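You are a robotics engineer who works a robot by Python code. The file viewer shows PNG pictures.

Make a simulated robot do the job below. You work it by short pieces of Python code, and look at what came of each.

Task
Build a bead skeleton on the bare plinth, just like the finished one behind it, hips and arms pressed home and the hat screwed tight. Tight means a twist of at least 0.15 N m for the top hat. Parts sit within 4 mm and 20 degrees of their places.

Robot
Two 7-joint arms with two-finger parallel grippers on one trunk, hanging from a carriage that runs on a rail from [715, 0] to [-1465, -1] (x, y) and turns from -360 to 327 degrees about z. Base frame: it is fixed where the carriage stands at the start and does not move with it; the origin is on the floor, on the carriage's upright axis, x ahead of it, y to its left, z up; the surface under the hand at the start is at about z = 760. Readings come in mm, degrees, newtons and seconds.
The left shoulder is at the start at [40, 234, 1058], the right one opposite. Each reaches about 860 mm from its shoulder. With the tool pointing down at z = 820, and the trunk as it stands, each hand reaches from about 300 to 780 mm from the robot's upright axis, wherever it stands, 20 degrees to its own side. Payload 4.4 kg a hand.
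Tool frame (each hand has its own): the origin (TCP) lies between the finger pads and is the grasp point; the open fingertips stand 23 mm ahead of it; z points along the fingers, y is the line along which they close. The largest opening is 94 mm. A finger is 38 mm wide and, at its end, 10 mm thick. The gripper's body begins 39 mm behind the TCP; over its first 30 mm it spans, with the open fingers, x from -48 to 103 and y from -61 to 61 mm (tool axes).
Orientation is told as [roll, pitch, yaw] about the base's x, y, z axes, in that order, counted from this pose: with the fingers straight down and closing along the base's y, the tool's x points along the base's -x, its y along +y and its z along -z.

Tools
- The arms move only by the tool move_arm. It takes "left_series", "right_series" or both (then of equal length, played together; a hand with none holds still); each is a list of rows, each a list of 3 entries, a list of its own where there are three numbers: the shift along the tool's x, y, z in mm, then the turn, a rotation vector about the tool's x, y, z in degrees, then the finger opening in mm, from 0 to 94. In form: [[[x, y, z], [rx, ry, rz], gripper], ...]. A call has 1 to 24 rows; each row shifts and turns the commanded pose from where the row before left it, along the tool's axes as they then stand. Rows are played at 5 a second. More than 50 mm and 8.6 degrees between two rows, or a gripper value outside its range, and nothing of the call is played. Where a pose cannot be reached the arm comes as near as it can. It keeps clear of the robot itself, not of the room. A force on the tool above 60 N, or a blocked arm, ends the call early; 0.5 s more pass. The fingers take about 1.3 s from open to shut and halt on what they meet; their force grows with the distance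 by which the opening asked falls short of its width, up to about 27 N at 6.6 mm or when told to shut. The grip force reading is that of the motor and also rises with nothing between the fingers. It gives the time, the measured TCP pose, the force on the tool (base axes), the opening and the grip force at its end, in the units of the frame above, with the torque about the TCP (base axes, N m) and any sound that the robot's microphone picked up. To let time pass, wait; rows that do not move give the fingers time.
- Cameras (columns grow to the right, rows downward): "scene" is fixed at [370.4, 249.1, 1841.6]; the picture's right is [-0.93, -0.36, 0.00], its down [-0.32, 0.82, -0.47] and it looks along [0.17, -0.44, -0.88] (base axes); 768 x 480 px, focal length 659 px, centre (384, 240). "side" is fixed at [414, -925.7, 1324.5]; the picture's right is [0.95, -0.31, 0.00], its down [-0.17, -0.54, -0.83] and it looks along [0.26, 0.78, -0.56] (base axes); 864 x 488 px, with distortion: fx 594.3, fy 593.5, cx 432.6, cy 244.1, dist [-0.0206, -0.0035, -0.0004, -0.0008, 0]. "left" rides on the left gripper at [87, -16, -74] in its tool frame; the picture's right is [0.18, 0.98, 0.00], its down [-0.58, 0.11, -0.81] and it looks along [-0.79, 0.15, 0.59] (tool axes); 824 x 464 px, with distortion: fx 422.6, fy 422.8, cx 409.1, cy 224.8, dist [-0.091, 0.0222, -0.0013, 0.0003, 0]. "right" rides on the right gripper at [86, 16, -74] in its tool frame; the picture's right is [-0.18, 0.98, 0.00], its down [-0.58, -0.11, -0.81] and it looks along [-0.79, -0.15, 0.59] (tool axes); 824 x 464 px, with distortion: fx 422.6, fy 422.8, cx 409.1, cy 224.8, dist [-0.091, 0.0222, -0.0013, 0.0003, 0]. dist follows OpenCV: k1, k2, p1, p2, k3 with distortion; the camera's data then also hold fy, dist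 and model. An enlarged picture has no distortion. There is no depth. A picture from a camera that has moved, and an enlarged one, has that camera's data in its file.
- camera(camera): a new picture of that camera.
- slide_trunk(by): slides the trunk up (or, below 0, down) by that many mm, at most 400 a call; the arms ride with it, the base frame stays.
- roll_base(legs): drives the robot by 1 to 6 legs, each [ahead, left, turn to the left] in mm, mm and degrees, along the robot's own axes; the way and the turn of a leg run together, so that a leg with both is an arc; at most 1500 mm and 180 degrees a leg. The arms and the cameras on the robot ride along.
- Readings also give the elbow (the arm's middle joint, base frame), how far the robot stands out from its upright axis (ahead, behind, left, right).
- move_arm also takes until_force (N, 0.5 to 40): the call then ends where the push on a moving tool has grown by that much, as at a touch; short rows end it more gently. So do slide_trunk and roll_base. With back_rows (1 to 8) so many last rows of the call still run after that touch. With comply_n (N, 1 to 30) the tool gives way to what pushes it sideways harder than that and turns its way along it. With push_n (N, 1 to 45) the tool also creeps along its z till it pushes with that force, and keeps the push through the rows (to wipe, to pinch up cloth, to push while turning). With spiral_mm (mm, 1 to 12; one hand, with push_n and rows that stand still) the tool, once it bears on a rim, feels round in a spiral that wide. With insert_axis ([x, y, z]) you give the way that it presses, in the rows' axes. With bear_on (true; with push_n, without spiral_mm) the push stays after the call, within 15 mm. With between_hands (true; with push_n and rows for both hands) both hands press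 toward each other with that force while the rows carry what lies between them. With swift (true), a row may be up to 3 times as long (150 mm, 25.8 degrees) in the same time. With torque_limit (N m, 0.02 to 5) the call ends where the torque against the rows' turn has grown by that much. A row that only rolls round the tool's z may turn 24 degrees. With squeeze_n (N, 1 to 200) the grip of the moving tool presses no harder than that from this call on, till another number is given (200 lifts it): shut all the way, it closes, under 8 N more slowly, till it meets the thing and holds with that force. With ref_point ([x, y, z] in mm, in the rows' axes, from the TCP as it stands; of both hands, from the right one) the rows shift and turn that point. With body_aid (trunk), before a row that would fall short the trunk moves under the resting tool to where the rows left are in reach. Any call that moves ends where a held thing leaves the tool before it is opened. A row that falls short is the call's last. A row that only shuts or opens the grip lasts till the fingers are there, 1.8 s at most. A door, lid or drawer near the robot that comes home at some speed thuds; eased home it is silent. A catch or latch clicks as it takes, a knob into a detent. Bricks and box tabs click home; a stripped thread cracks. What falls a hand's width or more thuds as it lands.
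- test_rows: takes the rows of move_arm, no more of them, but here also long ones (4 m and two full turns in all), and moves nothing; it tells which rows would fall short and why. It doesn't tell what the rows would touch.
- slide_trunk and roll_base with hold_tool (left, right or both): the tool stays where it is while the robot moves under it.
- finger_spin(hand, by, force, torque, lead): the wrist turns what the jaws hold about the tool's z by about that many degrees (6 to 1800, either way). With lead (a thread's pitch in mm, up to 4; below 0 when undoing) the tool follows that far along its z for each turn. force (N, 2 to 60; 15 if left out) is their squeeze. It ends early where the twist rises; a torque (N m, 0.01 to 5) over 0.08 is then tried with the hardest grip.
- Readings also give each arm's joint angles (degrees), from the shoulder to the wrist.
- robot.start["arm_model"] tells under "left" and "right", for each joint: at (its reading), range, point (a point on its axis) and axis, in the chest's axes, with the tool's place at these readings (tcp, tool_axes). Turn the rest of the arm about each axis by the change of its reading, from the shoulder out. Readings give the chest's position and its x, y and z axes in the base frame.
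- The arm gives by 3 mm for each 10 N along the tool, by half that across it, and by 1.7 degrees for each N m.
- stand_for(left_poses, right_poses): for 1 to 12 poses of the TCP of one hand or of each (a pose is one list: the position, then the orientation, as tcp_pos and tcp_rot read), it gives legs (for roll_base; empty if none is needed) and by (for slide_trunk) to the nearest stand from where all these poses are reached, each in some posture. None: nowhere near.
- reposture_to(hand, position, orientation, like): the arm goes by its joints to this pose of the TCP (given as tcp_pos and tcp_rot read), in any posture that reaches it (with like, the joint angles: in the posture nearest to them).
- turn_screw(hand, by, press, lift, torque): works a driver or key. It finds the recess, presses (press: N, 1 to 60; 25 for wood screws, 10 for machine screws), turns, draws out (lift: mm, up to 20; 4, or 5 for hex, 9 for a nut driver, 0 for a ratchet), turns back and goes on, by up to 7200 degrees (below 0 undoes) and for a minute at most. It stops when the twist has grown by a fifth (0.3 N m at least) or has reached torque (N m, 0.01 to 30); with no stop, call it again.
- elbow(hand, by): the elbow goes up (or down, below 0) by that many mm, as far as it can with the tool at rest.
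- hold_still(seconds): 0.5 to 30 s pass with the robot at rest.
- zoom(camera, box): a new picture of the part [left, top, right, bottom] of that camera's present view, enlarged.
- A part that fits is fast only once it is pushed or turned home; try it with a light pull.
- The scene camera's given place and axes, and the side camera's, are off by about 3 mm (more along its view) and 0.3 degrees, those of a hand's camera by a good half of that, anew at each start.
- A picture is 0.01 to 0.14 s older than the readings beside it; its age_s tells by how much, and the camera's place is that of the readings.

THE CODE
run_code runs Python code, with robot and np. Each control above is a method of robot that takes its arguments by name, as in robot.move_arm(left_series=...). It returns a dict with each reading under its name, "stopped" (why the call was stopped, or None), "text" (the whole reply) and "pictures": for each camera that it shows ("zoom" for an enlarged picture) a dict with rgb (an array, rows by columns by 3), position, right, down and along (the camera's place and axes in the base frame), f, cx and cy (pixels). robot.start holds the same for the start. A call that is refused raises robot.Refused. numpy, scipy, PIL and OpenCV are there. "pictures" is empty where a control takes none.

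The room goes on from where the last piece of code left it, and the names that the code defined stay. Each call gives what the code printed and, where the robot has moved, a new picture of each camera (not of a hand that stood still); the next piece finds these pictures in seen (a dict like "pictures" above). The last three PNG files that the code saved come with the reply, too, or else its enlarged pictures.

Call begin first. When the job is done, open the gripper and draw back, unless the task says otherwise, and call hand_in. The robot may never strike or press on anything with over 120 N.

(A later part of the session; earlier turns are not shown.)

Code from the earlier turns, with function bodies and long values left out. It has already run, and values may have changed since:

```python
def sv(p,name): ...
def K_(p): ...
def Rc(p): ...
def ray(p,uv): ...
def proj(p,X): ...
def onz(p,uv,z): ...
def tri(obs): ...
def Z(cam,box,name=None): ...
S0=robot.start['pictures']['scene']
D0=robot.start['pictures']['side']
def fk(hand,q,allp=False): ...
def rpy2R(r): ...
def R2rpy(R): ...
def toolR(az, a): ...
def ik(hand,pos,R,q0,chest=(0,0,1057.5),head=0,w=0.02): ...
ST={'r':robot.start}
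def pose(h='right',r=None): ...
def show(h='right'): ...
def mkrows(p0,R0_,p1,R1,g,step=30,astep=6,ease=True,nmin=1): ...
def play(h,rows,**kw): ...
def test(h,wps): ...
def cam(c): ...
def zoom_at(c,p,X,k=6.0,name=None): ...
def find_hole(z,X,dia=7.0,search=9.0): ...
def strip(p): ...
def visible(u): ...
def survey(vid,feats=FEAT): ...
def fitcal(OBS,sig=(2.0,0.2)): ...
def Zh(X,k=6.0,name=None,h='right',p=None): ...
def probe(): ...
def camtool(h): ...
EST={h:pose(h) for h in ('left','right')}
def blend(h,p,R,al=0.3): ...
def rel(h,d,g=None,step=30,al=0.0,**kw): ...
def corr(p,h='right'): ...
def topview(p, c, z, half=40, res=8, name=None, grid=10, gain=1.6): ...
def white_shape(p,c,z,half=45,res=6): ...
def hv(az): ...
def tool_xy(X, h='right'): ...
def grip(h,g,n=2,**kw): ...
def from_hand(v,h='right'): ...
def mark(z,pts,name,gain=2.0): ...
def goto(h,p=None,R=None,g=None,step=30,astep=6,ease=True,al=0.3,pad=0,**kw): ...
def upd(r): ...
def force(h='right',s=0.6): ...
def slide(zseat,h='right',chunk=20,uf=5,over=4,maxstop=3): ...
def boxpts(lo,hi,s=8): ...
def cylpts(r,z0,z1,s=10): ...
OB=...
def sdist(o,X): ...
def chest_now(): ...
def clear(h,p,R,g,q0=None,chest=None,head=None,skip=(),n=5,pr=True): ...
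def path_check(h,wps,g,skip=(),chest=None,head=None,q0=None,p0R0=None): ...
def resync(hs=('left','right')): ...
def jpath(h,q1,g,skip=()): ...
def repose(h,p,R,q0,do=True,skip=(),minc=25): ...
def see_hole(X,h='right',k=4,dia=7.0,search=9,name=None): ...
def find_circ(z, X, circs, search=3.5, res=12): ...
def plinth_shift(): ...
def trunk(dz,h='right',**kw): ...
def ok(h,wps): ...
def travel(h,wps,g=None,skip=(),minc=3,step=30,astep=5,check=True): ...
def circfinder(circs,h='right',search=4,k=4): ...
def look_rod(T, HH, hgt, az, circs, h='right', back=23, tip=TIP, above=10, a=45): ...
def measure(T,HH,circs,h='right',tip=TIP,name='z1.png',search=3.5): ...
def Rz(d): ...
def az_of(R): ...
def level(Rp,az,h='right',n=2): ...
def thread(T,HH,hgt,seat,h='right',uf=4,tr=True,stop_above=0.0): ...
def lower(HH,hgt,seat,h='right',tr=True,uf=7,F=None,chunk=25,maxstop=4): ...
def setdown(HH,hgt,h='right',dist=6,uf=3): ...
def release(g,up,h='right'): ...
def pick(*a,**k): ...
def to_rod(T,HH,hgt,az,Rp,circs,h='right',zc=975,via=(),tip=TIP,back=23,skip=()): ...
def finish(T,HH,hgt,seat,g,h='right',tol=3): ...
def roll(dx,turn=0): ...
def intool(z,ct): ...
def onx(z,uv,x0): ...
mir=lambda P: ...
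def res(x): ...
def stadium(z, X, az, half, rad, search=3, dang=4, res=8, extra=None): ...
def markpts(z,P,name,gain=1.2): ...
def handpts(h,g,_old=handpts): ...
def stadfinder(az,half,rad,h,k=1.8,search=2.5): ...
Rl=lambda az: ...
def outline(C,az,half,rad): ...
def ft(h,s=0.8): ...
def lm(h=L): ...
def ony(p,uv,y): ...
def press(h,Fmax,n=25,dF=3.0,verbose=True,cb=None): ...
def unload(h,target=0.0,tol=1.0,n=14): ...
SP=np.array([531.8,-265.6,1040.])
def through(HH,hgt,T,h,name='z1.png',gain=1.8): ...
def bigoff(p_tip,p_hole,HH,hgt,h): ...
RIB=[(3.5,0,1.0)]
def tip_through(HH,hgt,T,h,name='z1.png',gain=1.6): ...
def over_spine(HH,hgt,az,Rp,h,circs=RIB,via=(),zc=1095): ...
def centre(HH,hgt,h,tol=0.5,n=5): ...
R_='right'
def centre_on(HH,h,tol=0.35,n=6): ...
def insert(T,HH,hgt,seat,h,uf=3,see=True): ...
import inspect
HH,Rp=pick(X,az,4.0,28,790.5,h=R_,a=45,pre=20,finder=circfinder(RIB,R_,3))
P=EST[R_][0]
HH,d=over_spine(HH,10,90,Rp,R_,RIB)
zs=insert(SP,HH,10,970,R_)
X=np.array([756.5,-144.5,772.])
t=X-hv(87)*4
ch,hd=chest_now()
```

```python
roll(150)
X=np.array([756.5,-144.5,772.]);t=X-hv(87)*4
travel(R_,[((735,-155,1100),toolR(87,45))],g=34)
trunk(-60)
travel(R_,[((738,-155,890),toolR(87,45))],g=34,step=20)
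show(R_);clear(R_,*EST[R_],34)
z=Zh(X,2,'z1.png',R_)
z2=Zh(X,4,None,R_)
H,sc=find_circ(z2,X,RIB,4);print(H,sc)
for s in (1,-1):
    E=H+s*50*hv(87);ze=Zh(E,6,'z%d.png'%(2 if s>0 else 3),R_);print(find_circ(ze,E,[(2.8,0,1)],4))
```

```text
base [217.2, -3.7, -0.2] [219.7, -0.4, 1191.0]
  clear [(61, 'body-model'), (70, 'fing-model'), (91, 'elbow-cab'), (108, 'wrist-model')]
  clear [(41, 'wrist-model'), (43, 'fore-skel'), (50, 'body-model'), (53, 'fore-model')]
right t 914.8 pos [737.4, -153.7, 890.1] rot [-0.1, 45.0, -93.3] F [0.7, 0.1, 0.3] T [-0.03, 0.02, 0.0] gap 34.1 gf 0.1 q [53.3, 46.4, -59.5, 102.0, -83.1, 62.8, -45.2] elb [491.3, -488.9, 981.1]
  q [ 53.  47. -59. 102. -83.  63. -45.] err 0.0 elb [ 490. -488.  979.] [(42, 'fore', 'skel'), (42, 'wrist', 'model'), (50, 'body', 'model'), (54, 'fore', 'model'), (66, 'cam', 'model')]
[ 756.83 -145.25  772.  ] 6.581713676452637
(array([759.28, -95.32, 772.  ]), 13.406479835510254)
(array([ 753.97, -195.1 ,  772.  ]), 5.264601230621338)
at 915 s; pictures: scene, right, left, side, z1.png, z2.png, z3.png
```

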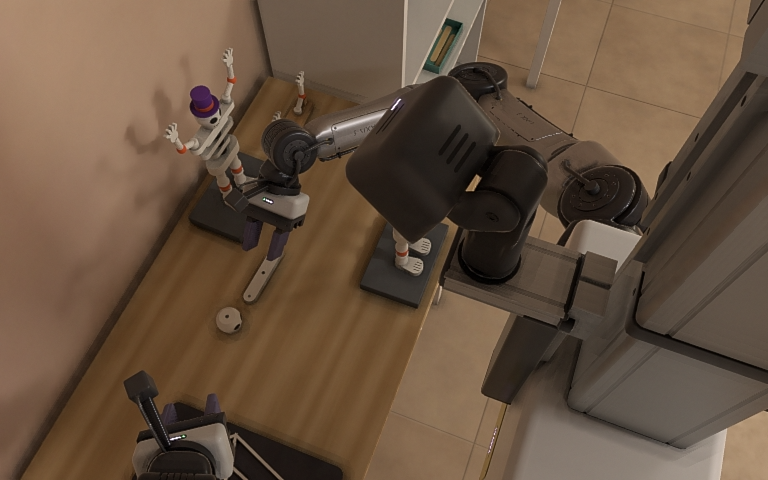

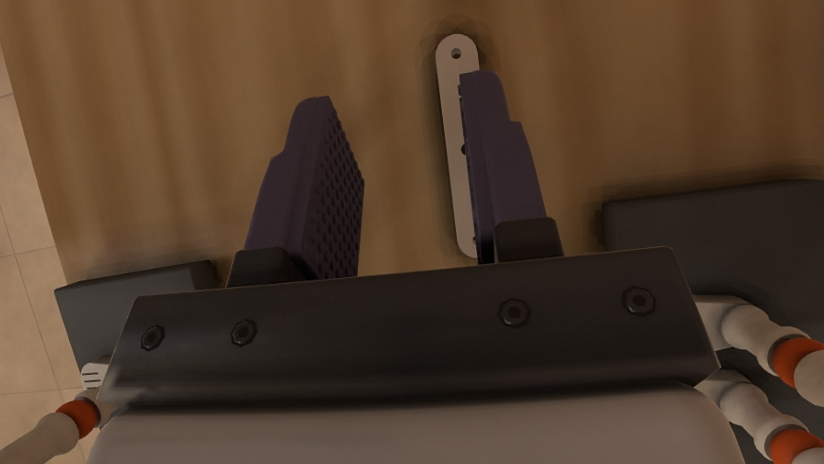

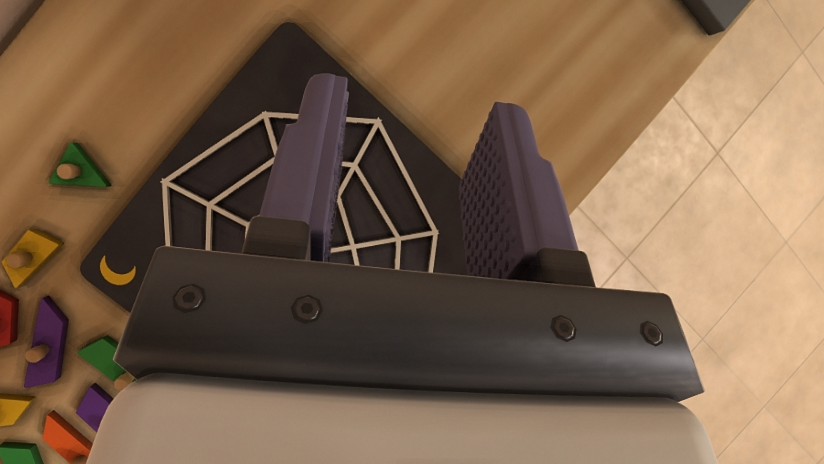

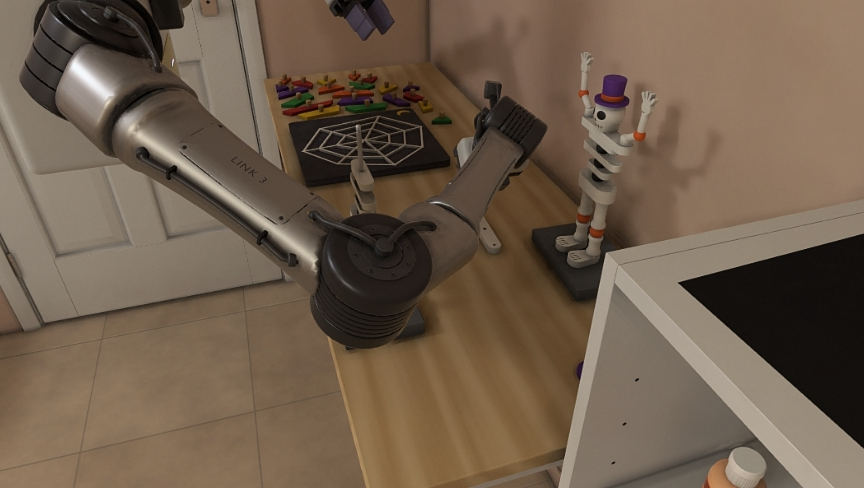

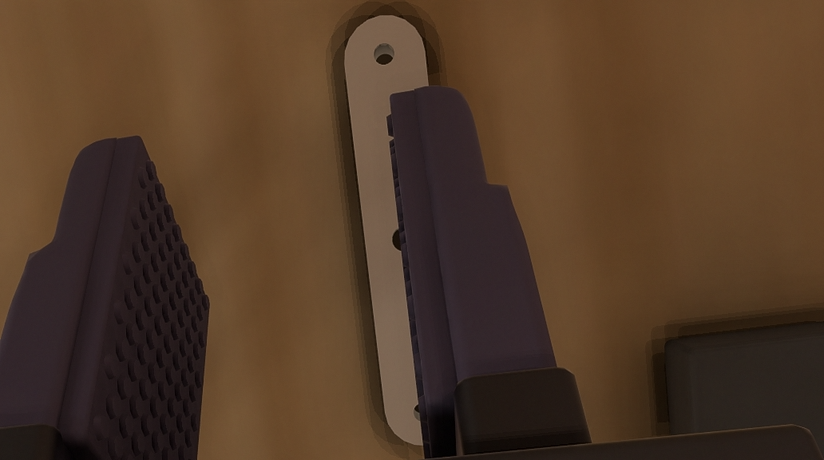

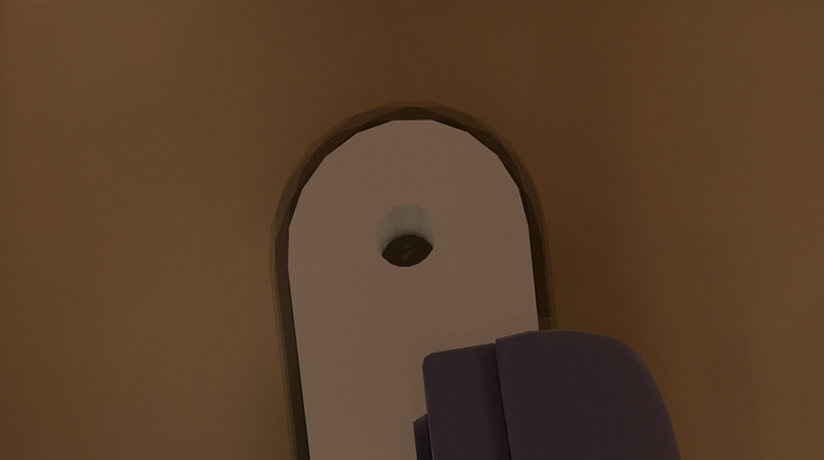

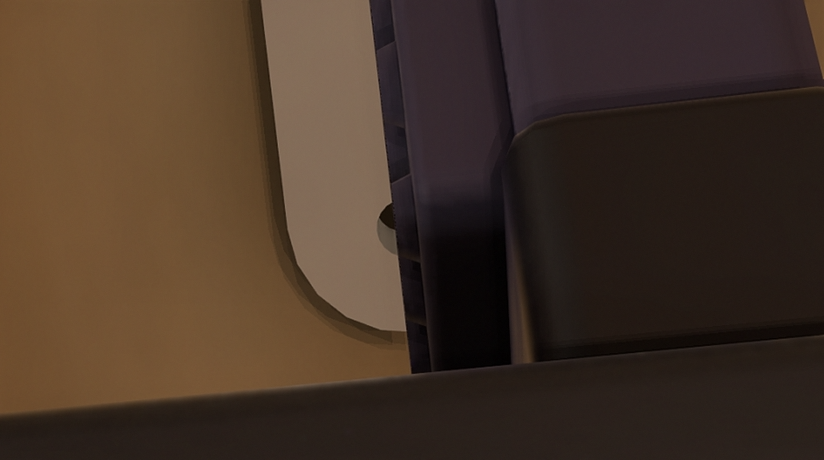

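```python
X=np.array([756.7,-145.2,772.]);az=87.0;t=X-hv(az)*4
q,e,Lc=clear(R_,(t[0],t[1],790.5),toolR(az,45),32,skip=('sh',),n=8)
assert Lc[0][0]>10
HH,Rp=pick(X,az,4.0,32,790.5,h=R_,a=45,pre=20,finder=circfinder(RIB,R_,3))
H=from_hand(HH,R_);z=Zh(H,3,'z1.png',R_);print(find_circ(z,H,RIB,2),H)
```

```text
q [ 47.  41. -62.  90. -85.  58. -57.] err 0.0 elb [ 490. -458.  937.] [(23, 'body', 'mplinth'), (23, 'wrist', 'model'), (32, 'body', 'model'), (32, 'fore', 'skel'), (33, 'body', 'table'), (35, 'fing', 'mplinth'), (35, 'fore', 'model'), (50, 'fing', 'model')]
  seen [ 756.12 -143.7   772.  ] [  5.87   0.92 -38.62]
STOPPED: stopped in row 8 (right hand): the force on the tool changed by as much as was asked; the comma
  touch at 790.5 expected 789.5
  before grip [  3.41  -1.29 -18.8 ]
right t 925.8 pos [759.0, -147.6, 790.6] rot [0.5, 45.2, -92.8] F [-0.8, -0.6, 1.6] T [0.01, 0.0, 0.0] gap 20.6 gf 26.7 q [46.9, 40.5, -61.5, 89.5, -84.9, 57.8, -57.1] elb [491.3, -458.3, 935.7]
  gripped [  3.58  -0.16 -18.8 ]
right t 927.2 pos [756.8, -147.0, 821.6] rot [0.5, 45.2, -92.8] F [-0.2, 0.2, -0.4] T [-0.02, -0.01, 0.01] gap 20.6 gf 27.1 q [48.9, 41.7, -60.9, 92.7, -84.8, 59.4, -53.6] elb [491.1, -465.6, 949.0]
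(array([ 757.53, -144.2 ,  802.  ]), 6.219470977783203) [ 757.53 -144.2   802.  ]
at 927 s; pictures: scene, right, side, z1.png
```

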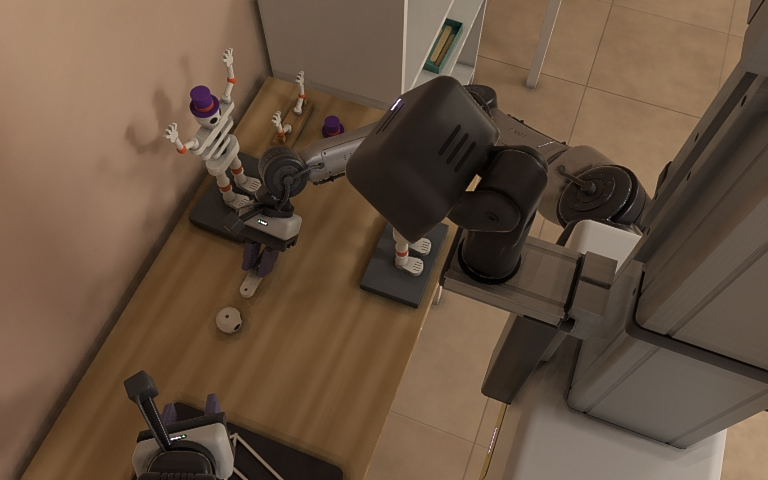

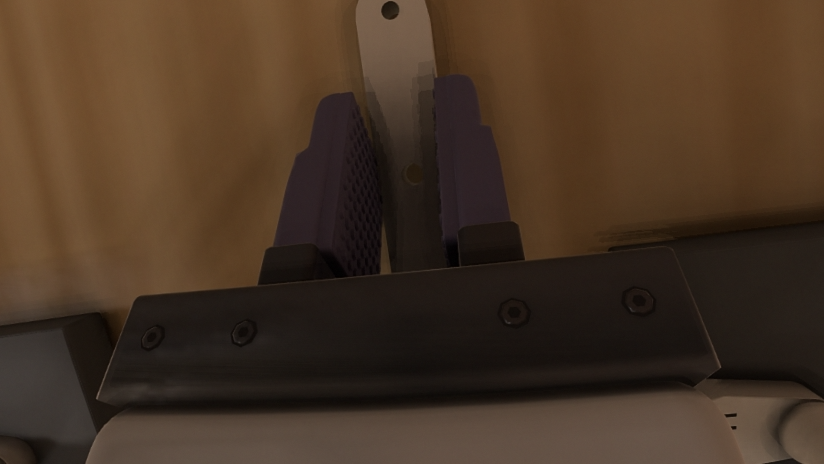

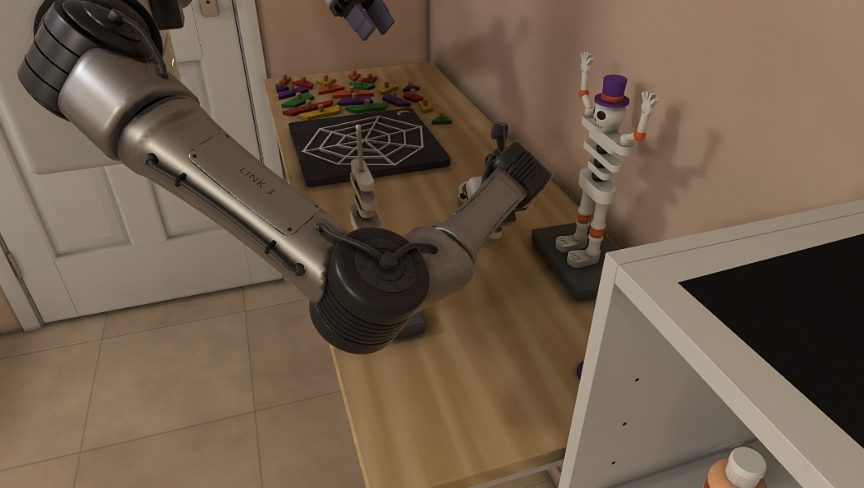

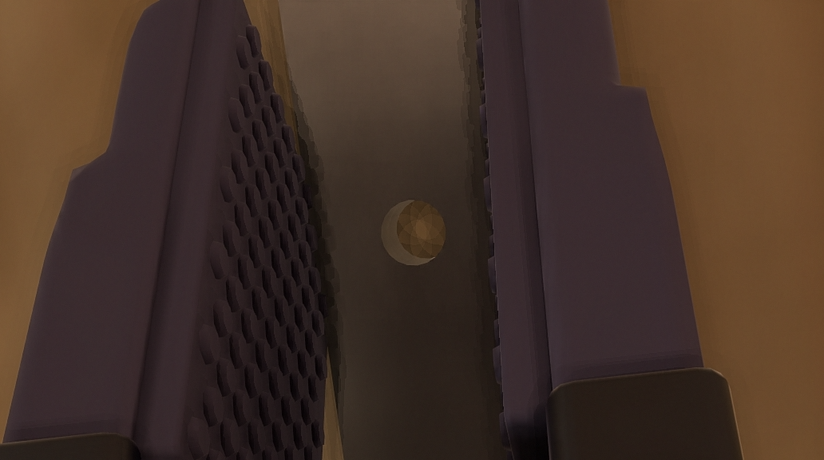

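```python
H=from_hand(HH,R_);z=Zh(H,6,None,R_)
for t in (11,12,13,14,15,16):
    Ht=onz(z,proj(z,H)[0],H[2]-12+t)
    Y,sc=find_circ(z,np.array(Ht).ravel(),[(3.5,0,1),(3.5,-t,1)],0.8);print(t,Y,round(sc,2),tool_xy(Y,R_))
del OB['sh']
trunk(60)
P=EST[R_][0]
travel(R_,[((P[0]-15,P[1],900),EST[R_][1]),((P[0]-25,P[1],1100),EST[R_][1]),((690,-265,1105),EST[R_][1])],step=25)
roll(-147)
```

```text
11 [ 757.49 -144.22  801.  ] 2.25 [  3.56  -0.11 -19.8 ]
12 [ 757.62 -144.2   802.  ] 2.45 [  3.58  -0.24 -18.8 ]
13 [ 757.66 -144.18  803.  ] 2.44 [  3.6   -0.28 -17.8 ]
14 [ 757.79 -144.16  804.  ] 2.21 [  3.63  -0.41 -16.8 ]
15 [ 757.83 -144.14  805.  ] 1.88 [  3.65  -0.45 -15.8 ]
16 [ 757.71 -144.2   806.  ] 1.64 [  3.58  -0.33 -14.8 ]
  clear [(38, 'wrist-model'), (41, 'fore-skel'), (46, 'body-model'), (50, 'fore-model')]
  base [70.3, 1.5, 0.0] [70.7, -0.1, 1190.3]
at 935 s; pictures: scene, right, left, side, 1430_zoom.png
```

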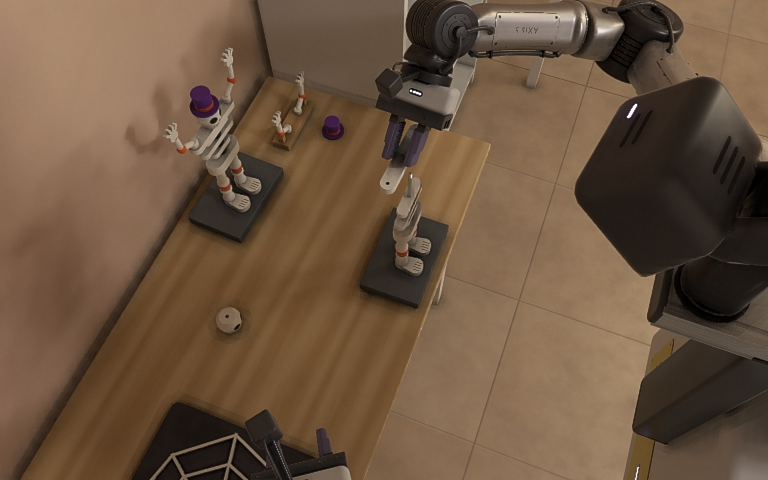

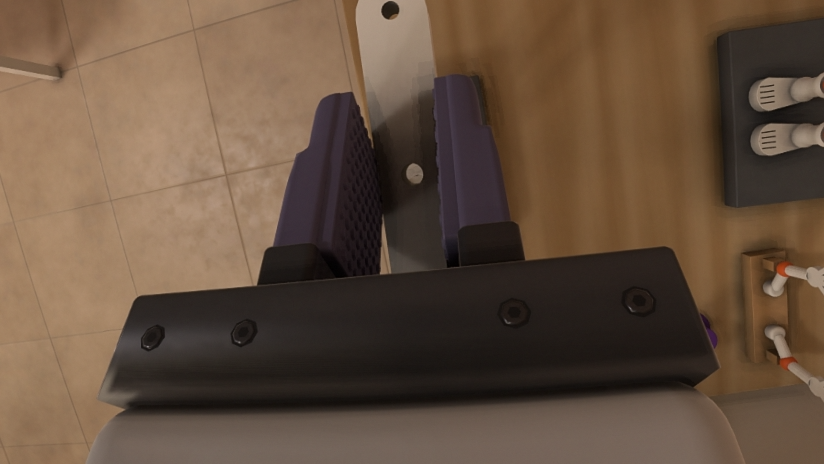

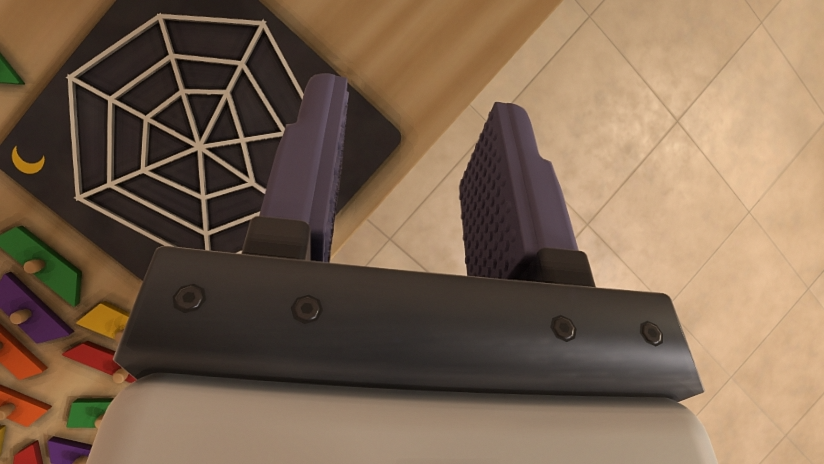

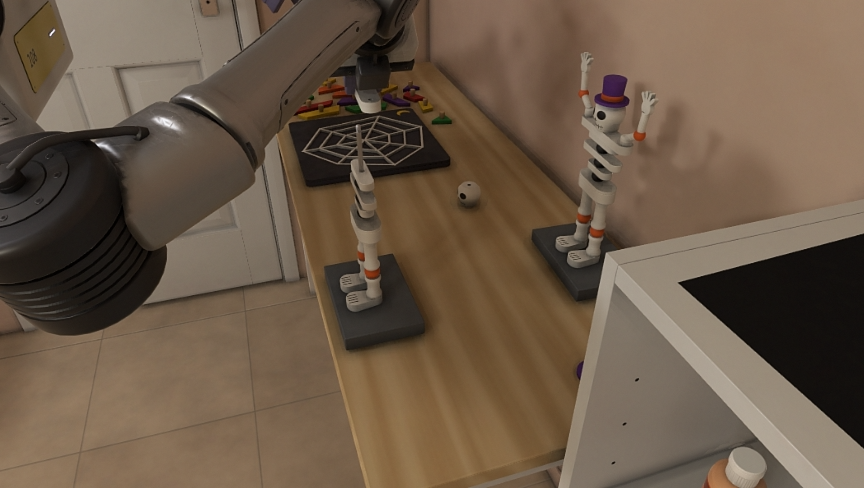

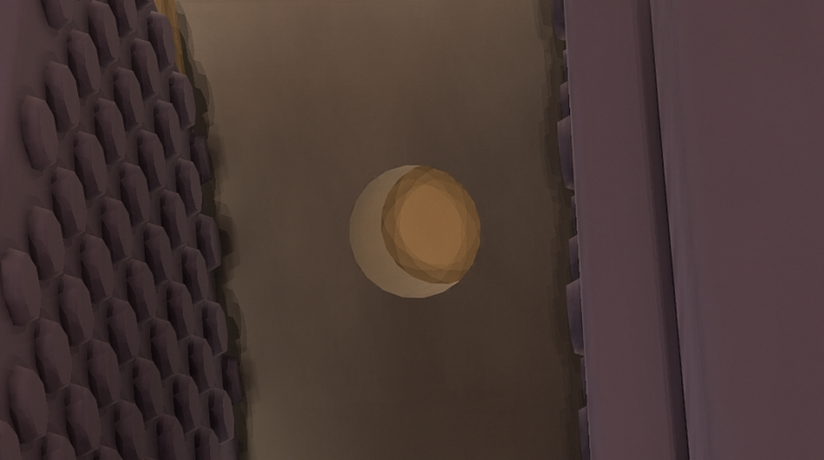

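```python
HH,d=over_spine(HH,12,90,Rp,R_,RIB)
print(centre(HH,12,R_))
```

```text
clear [(24, 'fing-spine'), (74, 'body-spine'), (84, 'fing-skel'), (119, 'body-skel')]
  tilt left [0.1  0.07 0.12]
  hole in hand [  3.58  -0.24 -18.8 ] 5.9
right t 938.1 pos [530.8, -267.9, 1075.5] rot [0.6, 45.1, -89.7] F [0.7, 0.5, -0.6] T [0.0, 0.0, 0.01] gap 20.6 gf 26.8 q [57.5, 65.3, -48.6, 111.8, -64.6, 74.5, -49.5] elb [268.7, -566.4, 1108.8]
  tip off by [-0.78 -0.91  0.  ] 94.0
  tip off by [-0.78 -0.91  0.  ] 94.8
  tip off by [-0.25 -0.56  0.  ] 101.2
  tip off by [-0.25 -0.56  0.  ] 102.6
  tip off by [-0.6   0.49  0.  ] 85.9
  tip off by [ 0.64 -0.14  0.  ] 84.1
True
at 941 s; pictures: scene, right, left, side, z1.png
```

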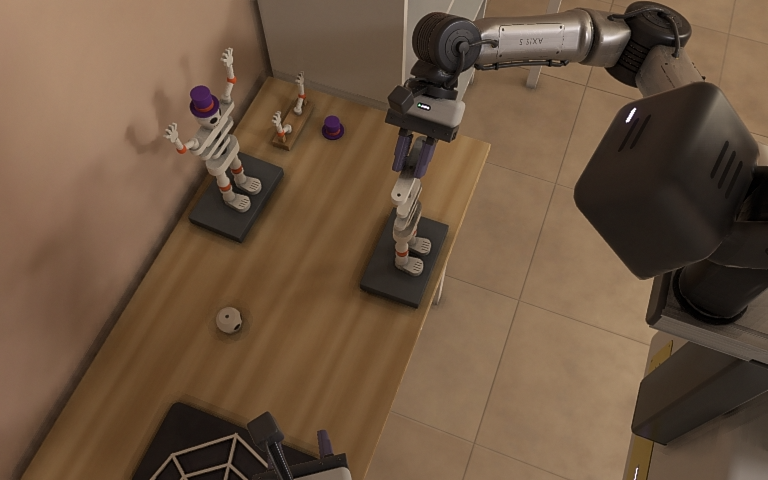

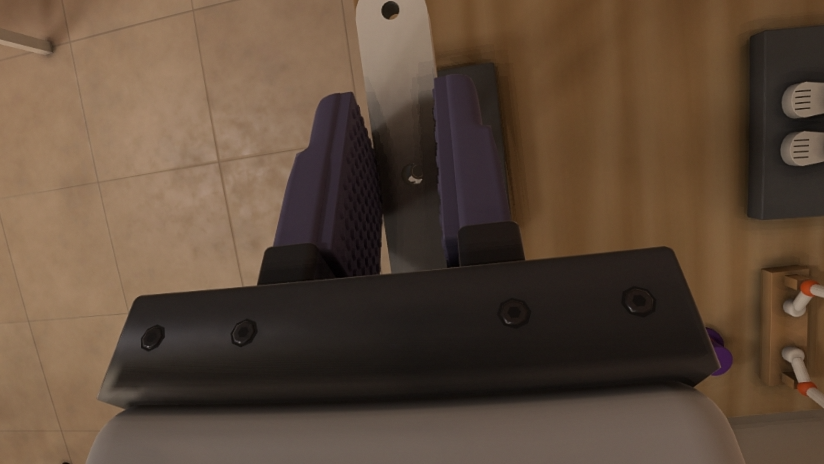

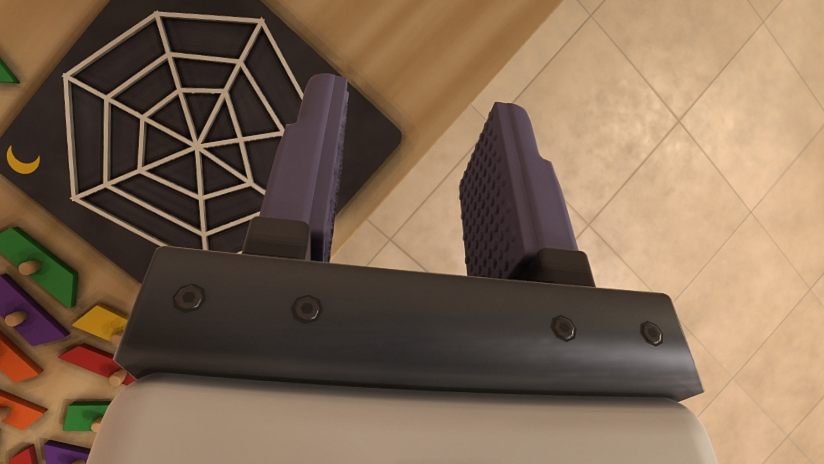

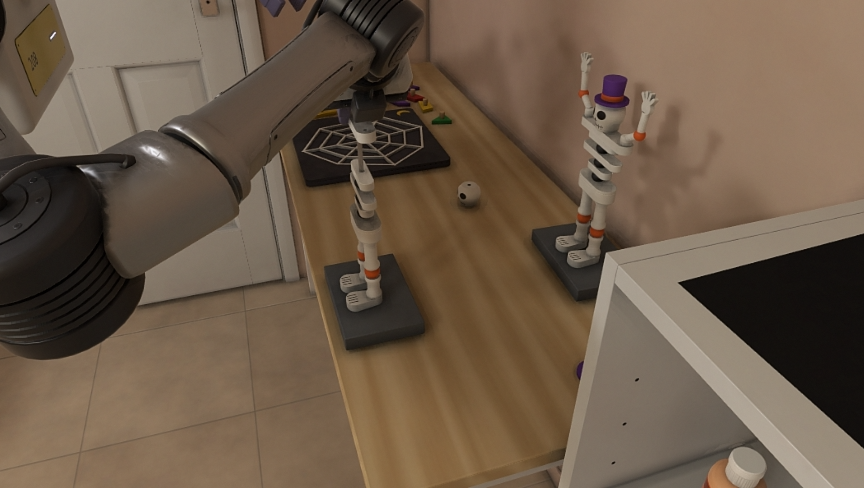

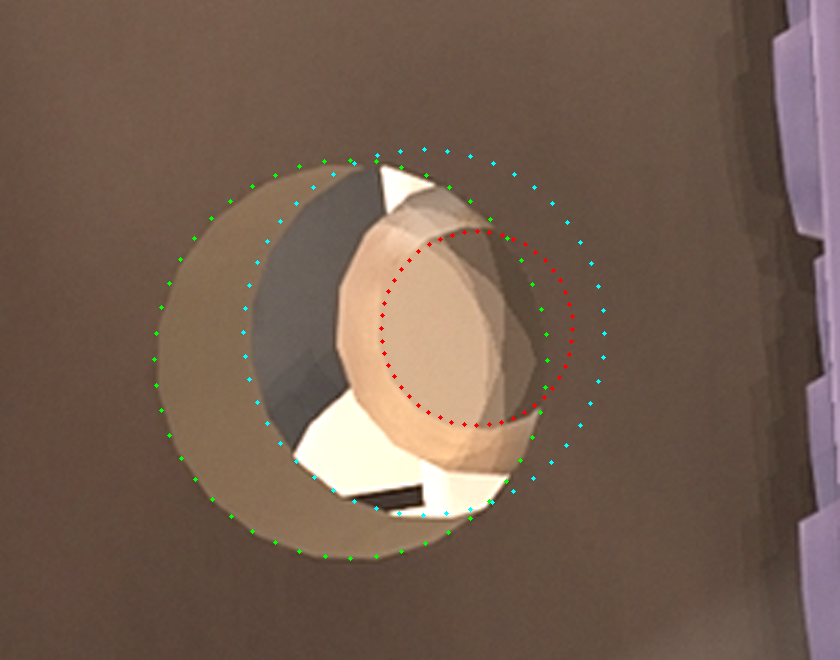

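```python
zs=insert(SP,HH,12,980,R_)
print(zs,force(R_))
z=zoom_at('scene',S0,np.array([531.8,-265.6,950.]),4,'z2.png')
```

```text
bottom 1035.5 [-0.05 -0.08 -0.29]
  off [-0.5   0.33] 1.9
  off [-0.5   0.33] 1.9
  off [-0.33  0.33] 2.4
  off [-0.33  0.33] 2.0
STOPPED: the force on the tool changed by as much as was asked; the commanded pose is now the measured o
  !! heard: pop
  bottom 1030.7
  off [ 0.08 -0.5 ] 3.0
  off [ 0.08 -0.5 ] 3.0
  off [0.   0.33] 2.1
STOPPED: the force on the tool changed by as much as was asked; the commanded pose is now the measured o
  bottom 1030.3
  off [0.   0.33] 2.1
STOPPED: the force on the tool changed by as much as was asked; the commanded pose is now the measured o
  bottom 1031.3
  bottom 1008.8 [ 529.6 -270.2 1039.3] [-0.09  0.04 -0.62]
  bottom 983.8 [ 529.8 -270.9 1014.4] [0.06 0.02 0.11]
  bottom 981.5 [ 531.6 -269.8 1011.6] [-0.19 -0.21 -0.05]
STOPPED: stopped in row 6 (right hand): the force on the tool changed by as much as was asked; the comma
  !! heard: snap
  set down, bottom at 978.7 True
978.7 [1.66 0.64 2.8 ]
at 961 s; pictures: scene, right, left, side, z2.png
```

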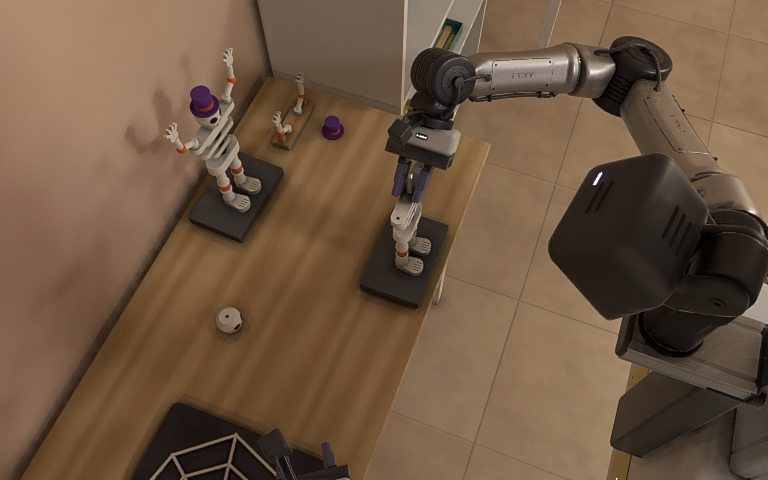

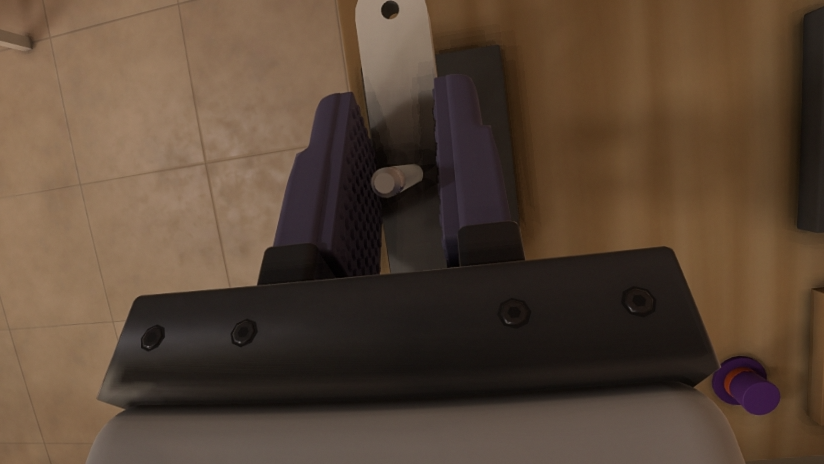

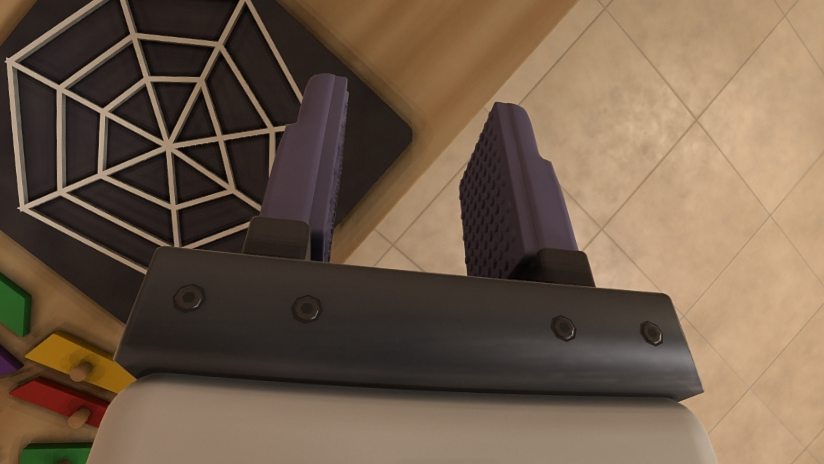

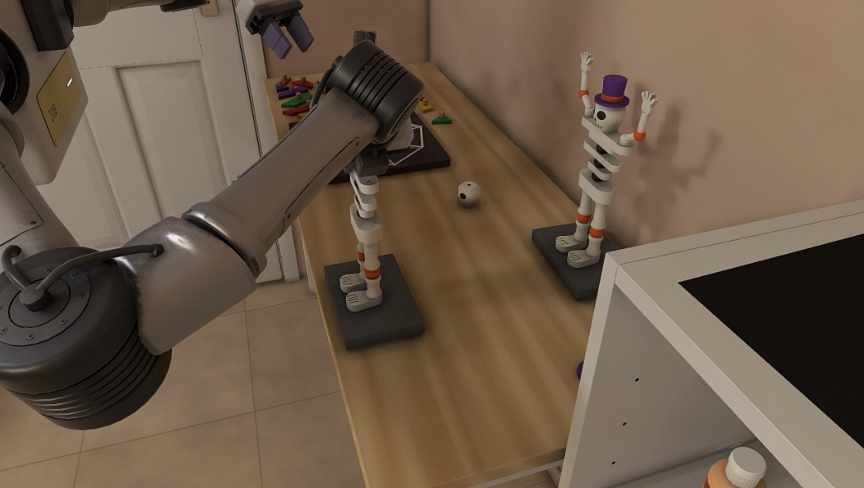

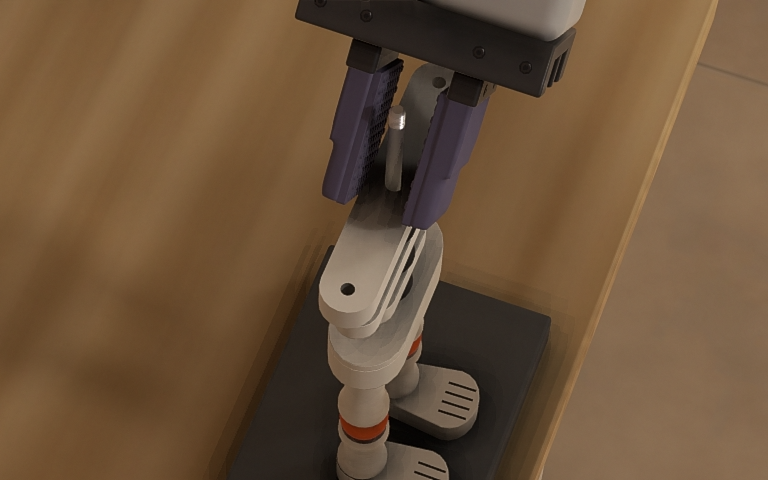

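```python
unload(R_,0.5,1.0,4)
release(31,1192-ST['r']['chest position'][2],R_)
rel(R_,(0,-20,1100-EST[R_][0][2]),step=15);show(R_)
OB['skel']=('b',[515,-328,783],[547,-203,993])
z=zoom_at('side',D0,np.array([531.8,-265.6,930.]),3,'z2.png')
z=Zh(np.array([531.8,-265.6,992.]),2.2,'z1.png',R_)
for s in (1,-1):
    E=np.array([531.8,-265.6+50*s,992.]);ze=Zh(E,5,None,R_);print(find_circ(ze,E,[(2.8,0,1)],4))
```

```text
[ 530.8 -270.3 1009.6] [ 2.63  0.94 -0.15]
right t 969.0 pos [530.5, -270.6, 1083.0] rot [0.7, 45.2, -89.7] F [0.1, 0.6, -0.3] T [0.02, -0.02, -0.02] gap 31.0 gf 0.0 q [57.8, 65.5, -48.0, 112.0, -64.1, 75.0, -49.2] elb [269.2, -564.7, 1113.6]
right t 970.0 pos [529.7, -290.3, 1096.5] rot [0.8, 45.1, -89.8] F [0.6, 1.0, -0.1] T [0.01, 0.03, -0.01] gap 31.0 gf 0.0 q [58.5, 67.2, -46.6, 110.3, -61.7, 77.6, -51.0] elb [259.8, -570.5, 1121.8]
(array([ 530.3 , -217.18,  992.  ]), 27.702852249145508)
(array([ 530.3 , -317.18,  992.  ]), 35.598304748535156)
at 970 s; pictures: scene, right, left, side, z2.png, z1.png
```

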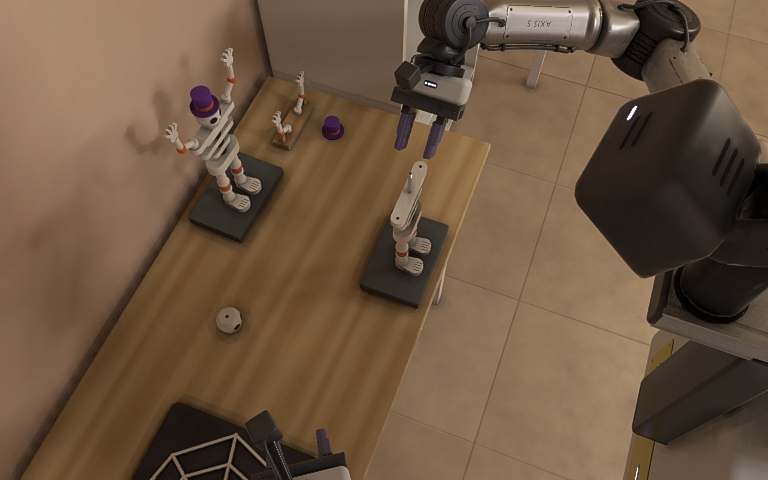

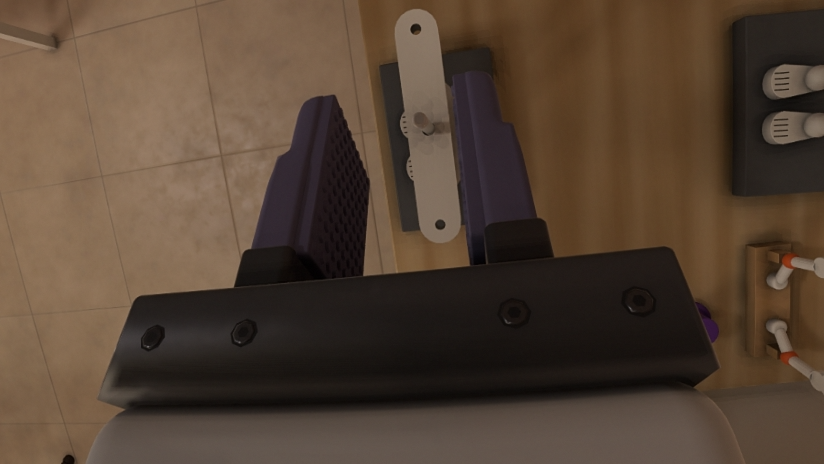

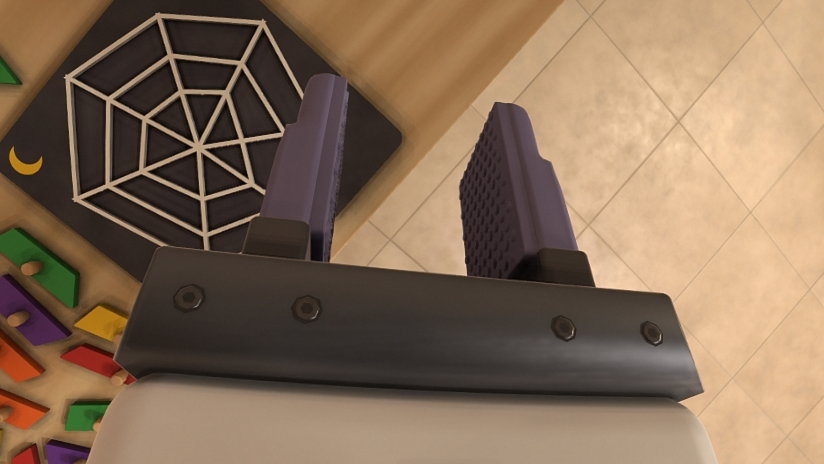

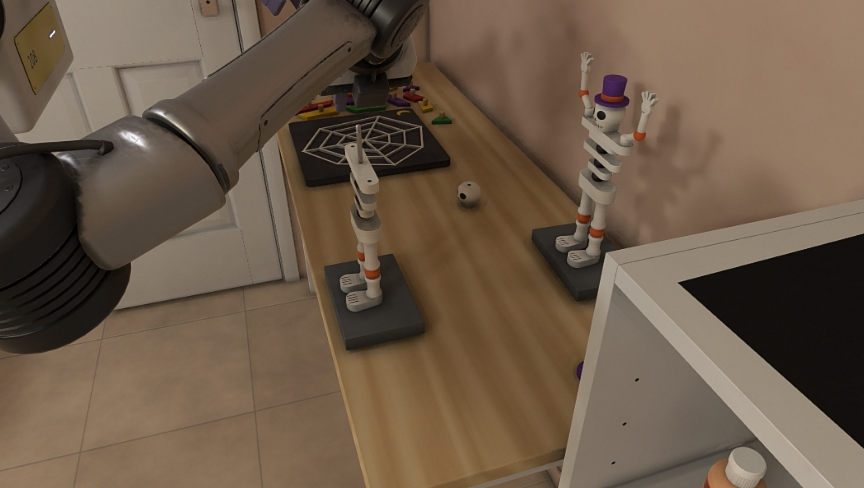

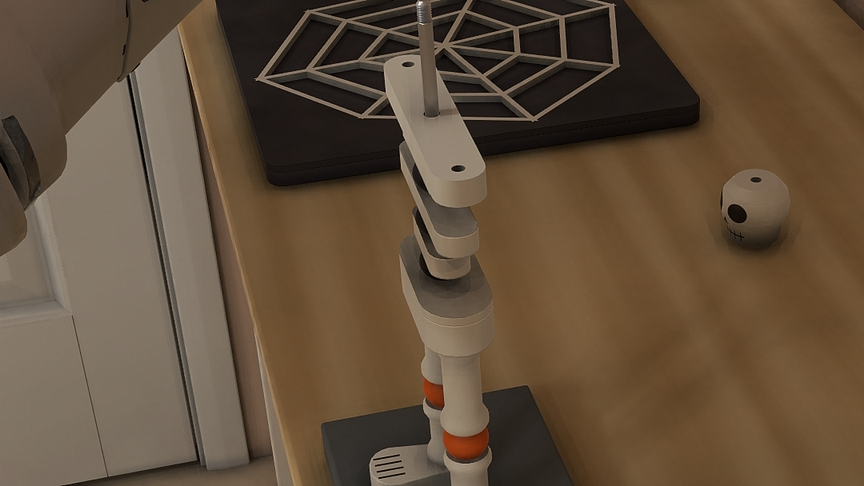

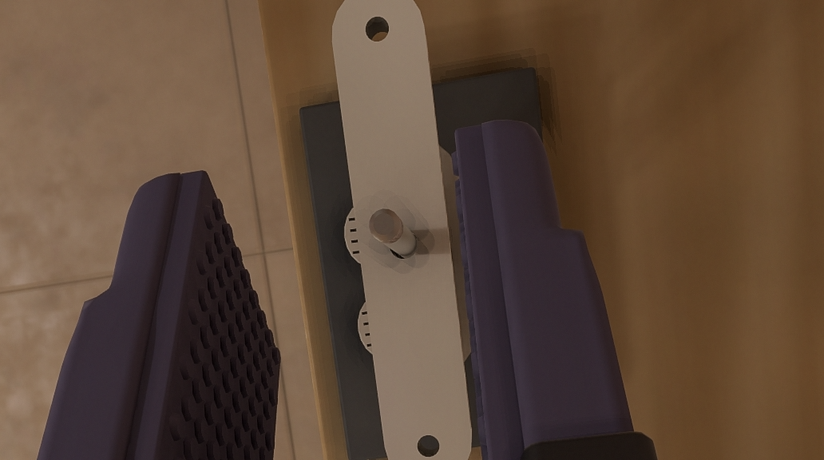

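```python
travel(R_,[((520,-330,1135),toolR(80,45)),((470,-470,1135),toolR(20,45))],g=40)
z1=zoom_at('scene',S0,np.array([767,-39,780.]),8,'z1.png')
z2=zoom_at('side',D0,np.array([767,-39,780.]),8,'z2.png')
z3=zoom_at('side',D0,np.array([867,-277,1020.]),4,'z3.png')
```

```text
clear [(54, 'fing-spine'), (89, 'fing-skel'), (113, 'body-spine'), (129, 'body-skel')]
at 974 s; pictures: scene, right, side, z1.png, z2.png, z3.png
```

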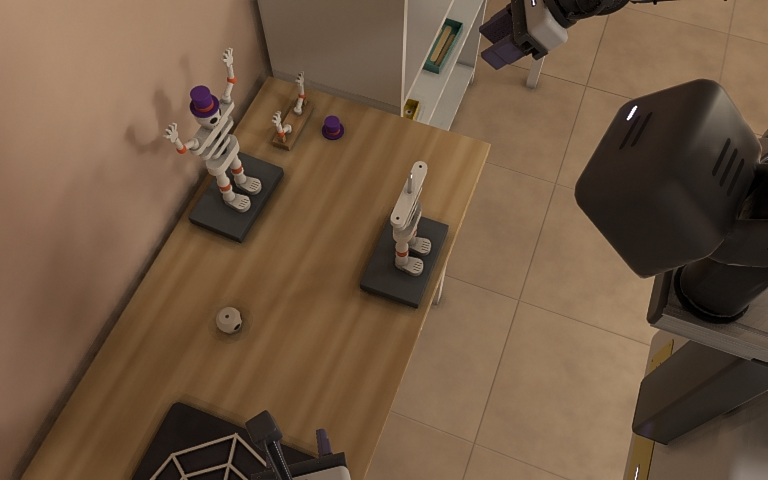

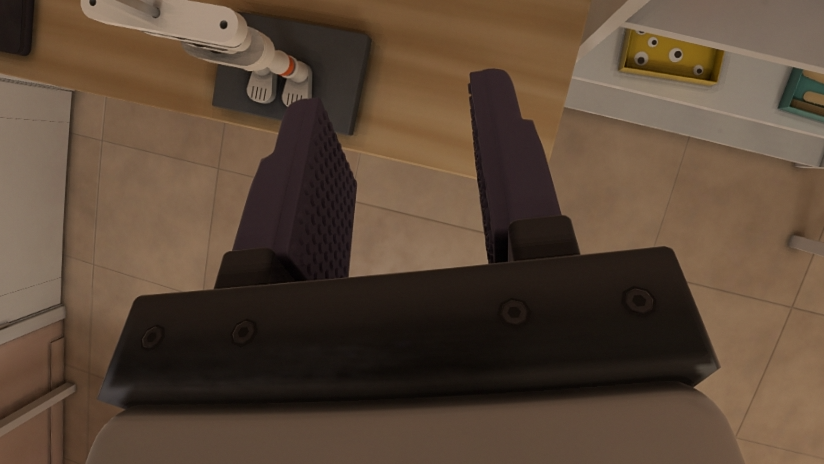

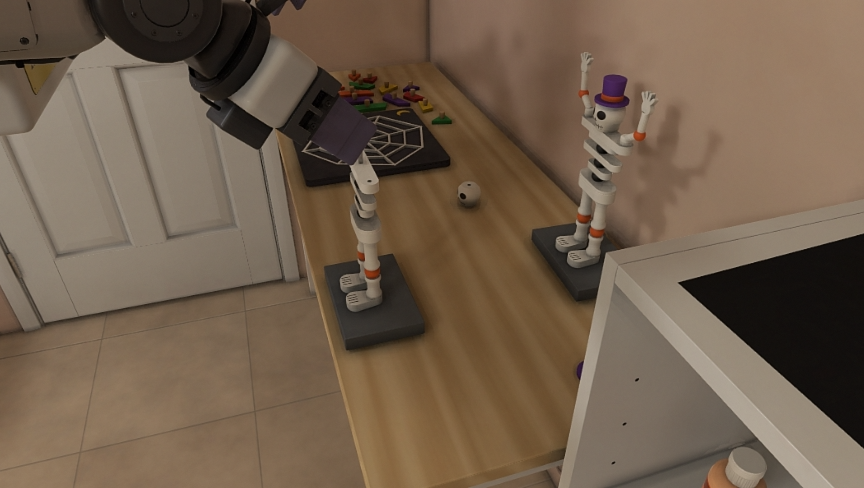

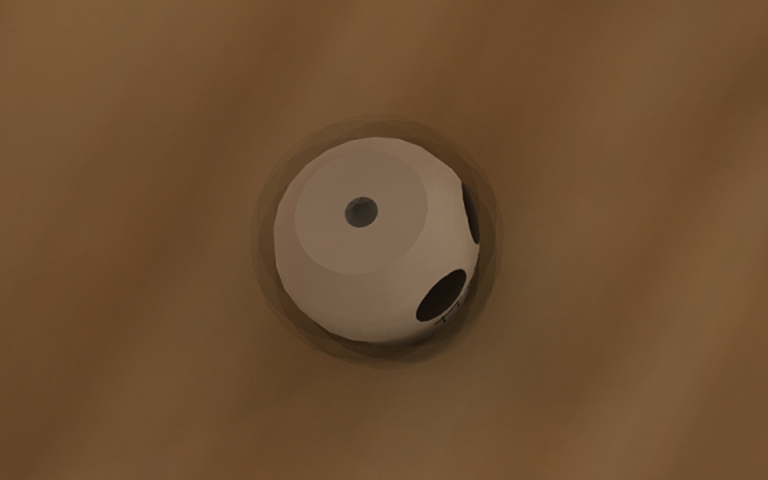

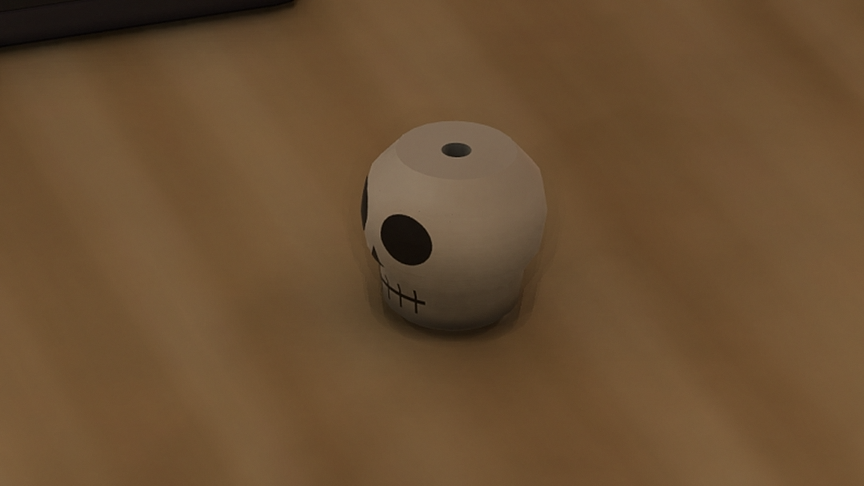

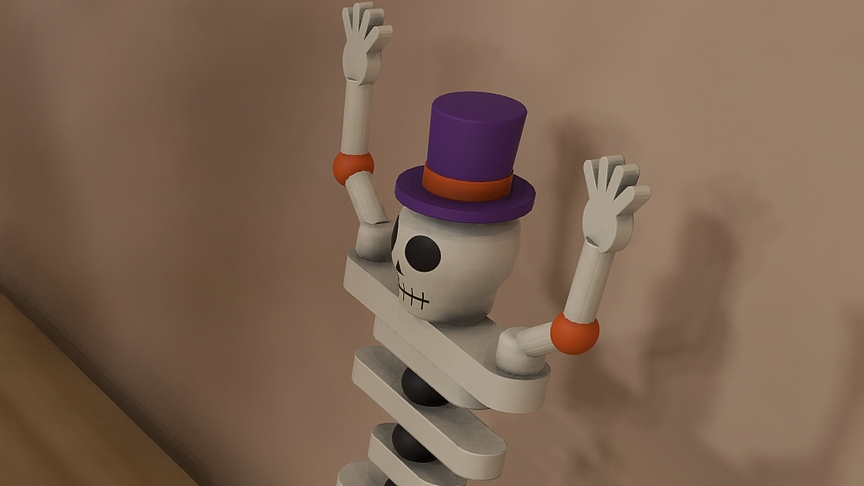

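```python
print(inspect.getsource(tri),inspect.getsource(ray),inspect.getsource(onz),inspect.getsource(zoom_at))
def oncyl(p,uv,c,r):
    o=np.array(p['position']);d=np.array(ray(p,uv)).reshape(-1,3)[-1]
    a=d[:2]@d[:2];b=2*(o[:2]-c[:2])@d[:2];cc=((o[:2]-c[:2])**2).sum()-r*r;D=b*b-4*a*cc
    t=(-b-np.sqrt(max(D,0)))/(2*a);X=o+t*d
    return X,np.degrees(np.arctan2(X[1]-c[1],X[0]-c[0]))%360
```

```text
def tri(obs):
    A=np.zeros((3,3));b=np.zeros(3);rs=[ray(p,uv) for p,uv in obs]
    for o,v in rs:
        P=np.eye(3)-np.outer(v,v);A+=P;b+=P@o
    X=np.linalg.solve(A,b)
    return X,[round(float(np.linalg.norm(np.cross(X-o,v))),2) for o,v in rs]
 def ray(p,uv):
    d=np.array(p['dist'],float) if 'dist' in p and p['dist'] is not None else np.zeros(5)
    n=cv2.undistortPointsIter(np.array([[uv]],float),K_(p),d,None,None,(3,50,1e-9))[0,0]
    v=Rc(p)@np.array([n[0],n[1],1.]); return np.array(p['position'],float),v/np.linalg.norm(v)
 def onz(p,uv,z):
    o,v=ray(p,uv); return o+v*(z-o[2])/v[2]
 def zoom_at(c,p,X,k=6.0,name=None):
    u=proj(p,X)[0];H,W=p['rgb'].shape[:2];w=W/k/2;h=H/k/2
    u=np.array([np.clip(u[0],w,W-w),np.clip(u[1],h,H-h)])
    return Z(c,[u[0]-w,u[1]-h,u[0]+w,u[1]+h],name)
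at 974 s; pictures: none, as the robot has not moved
```

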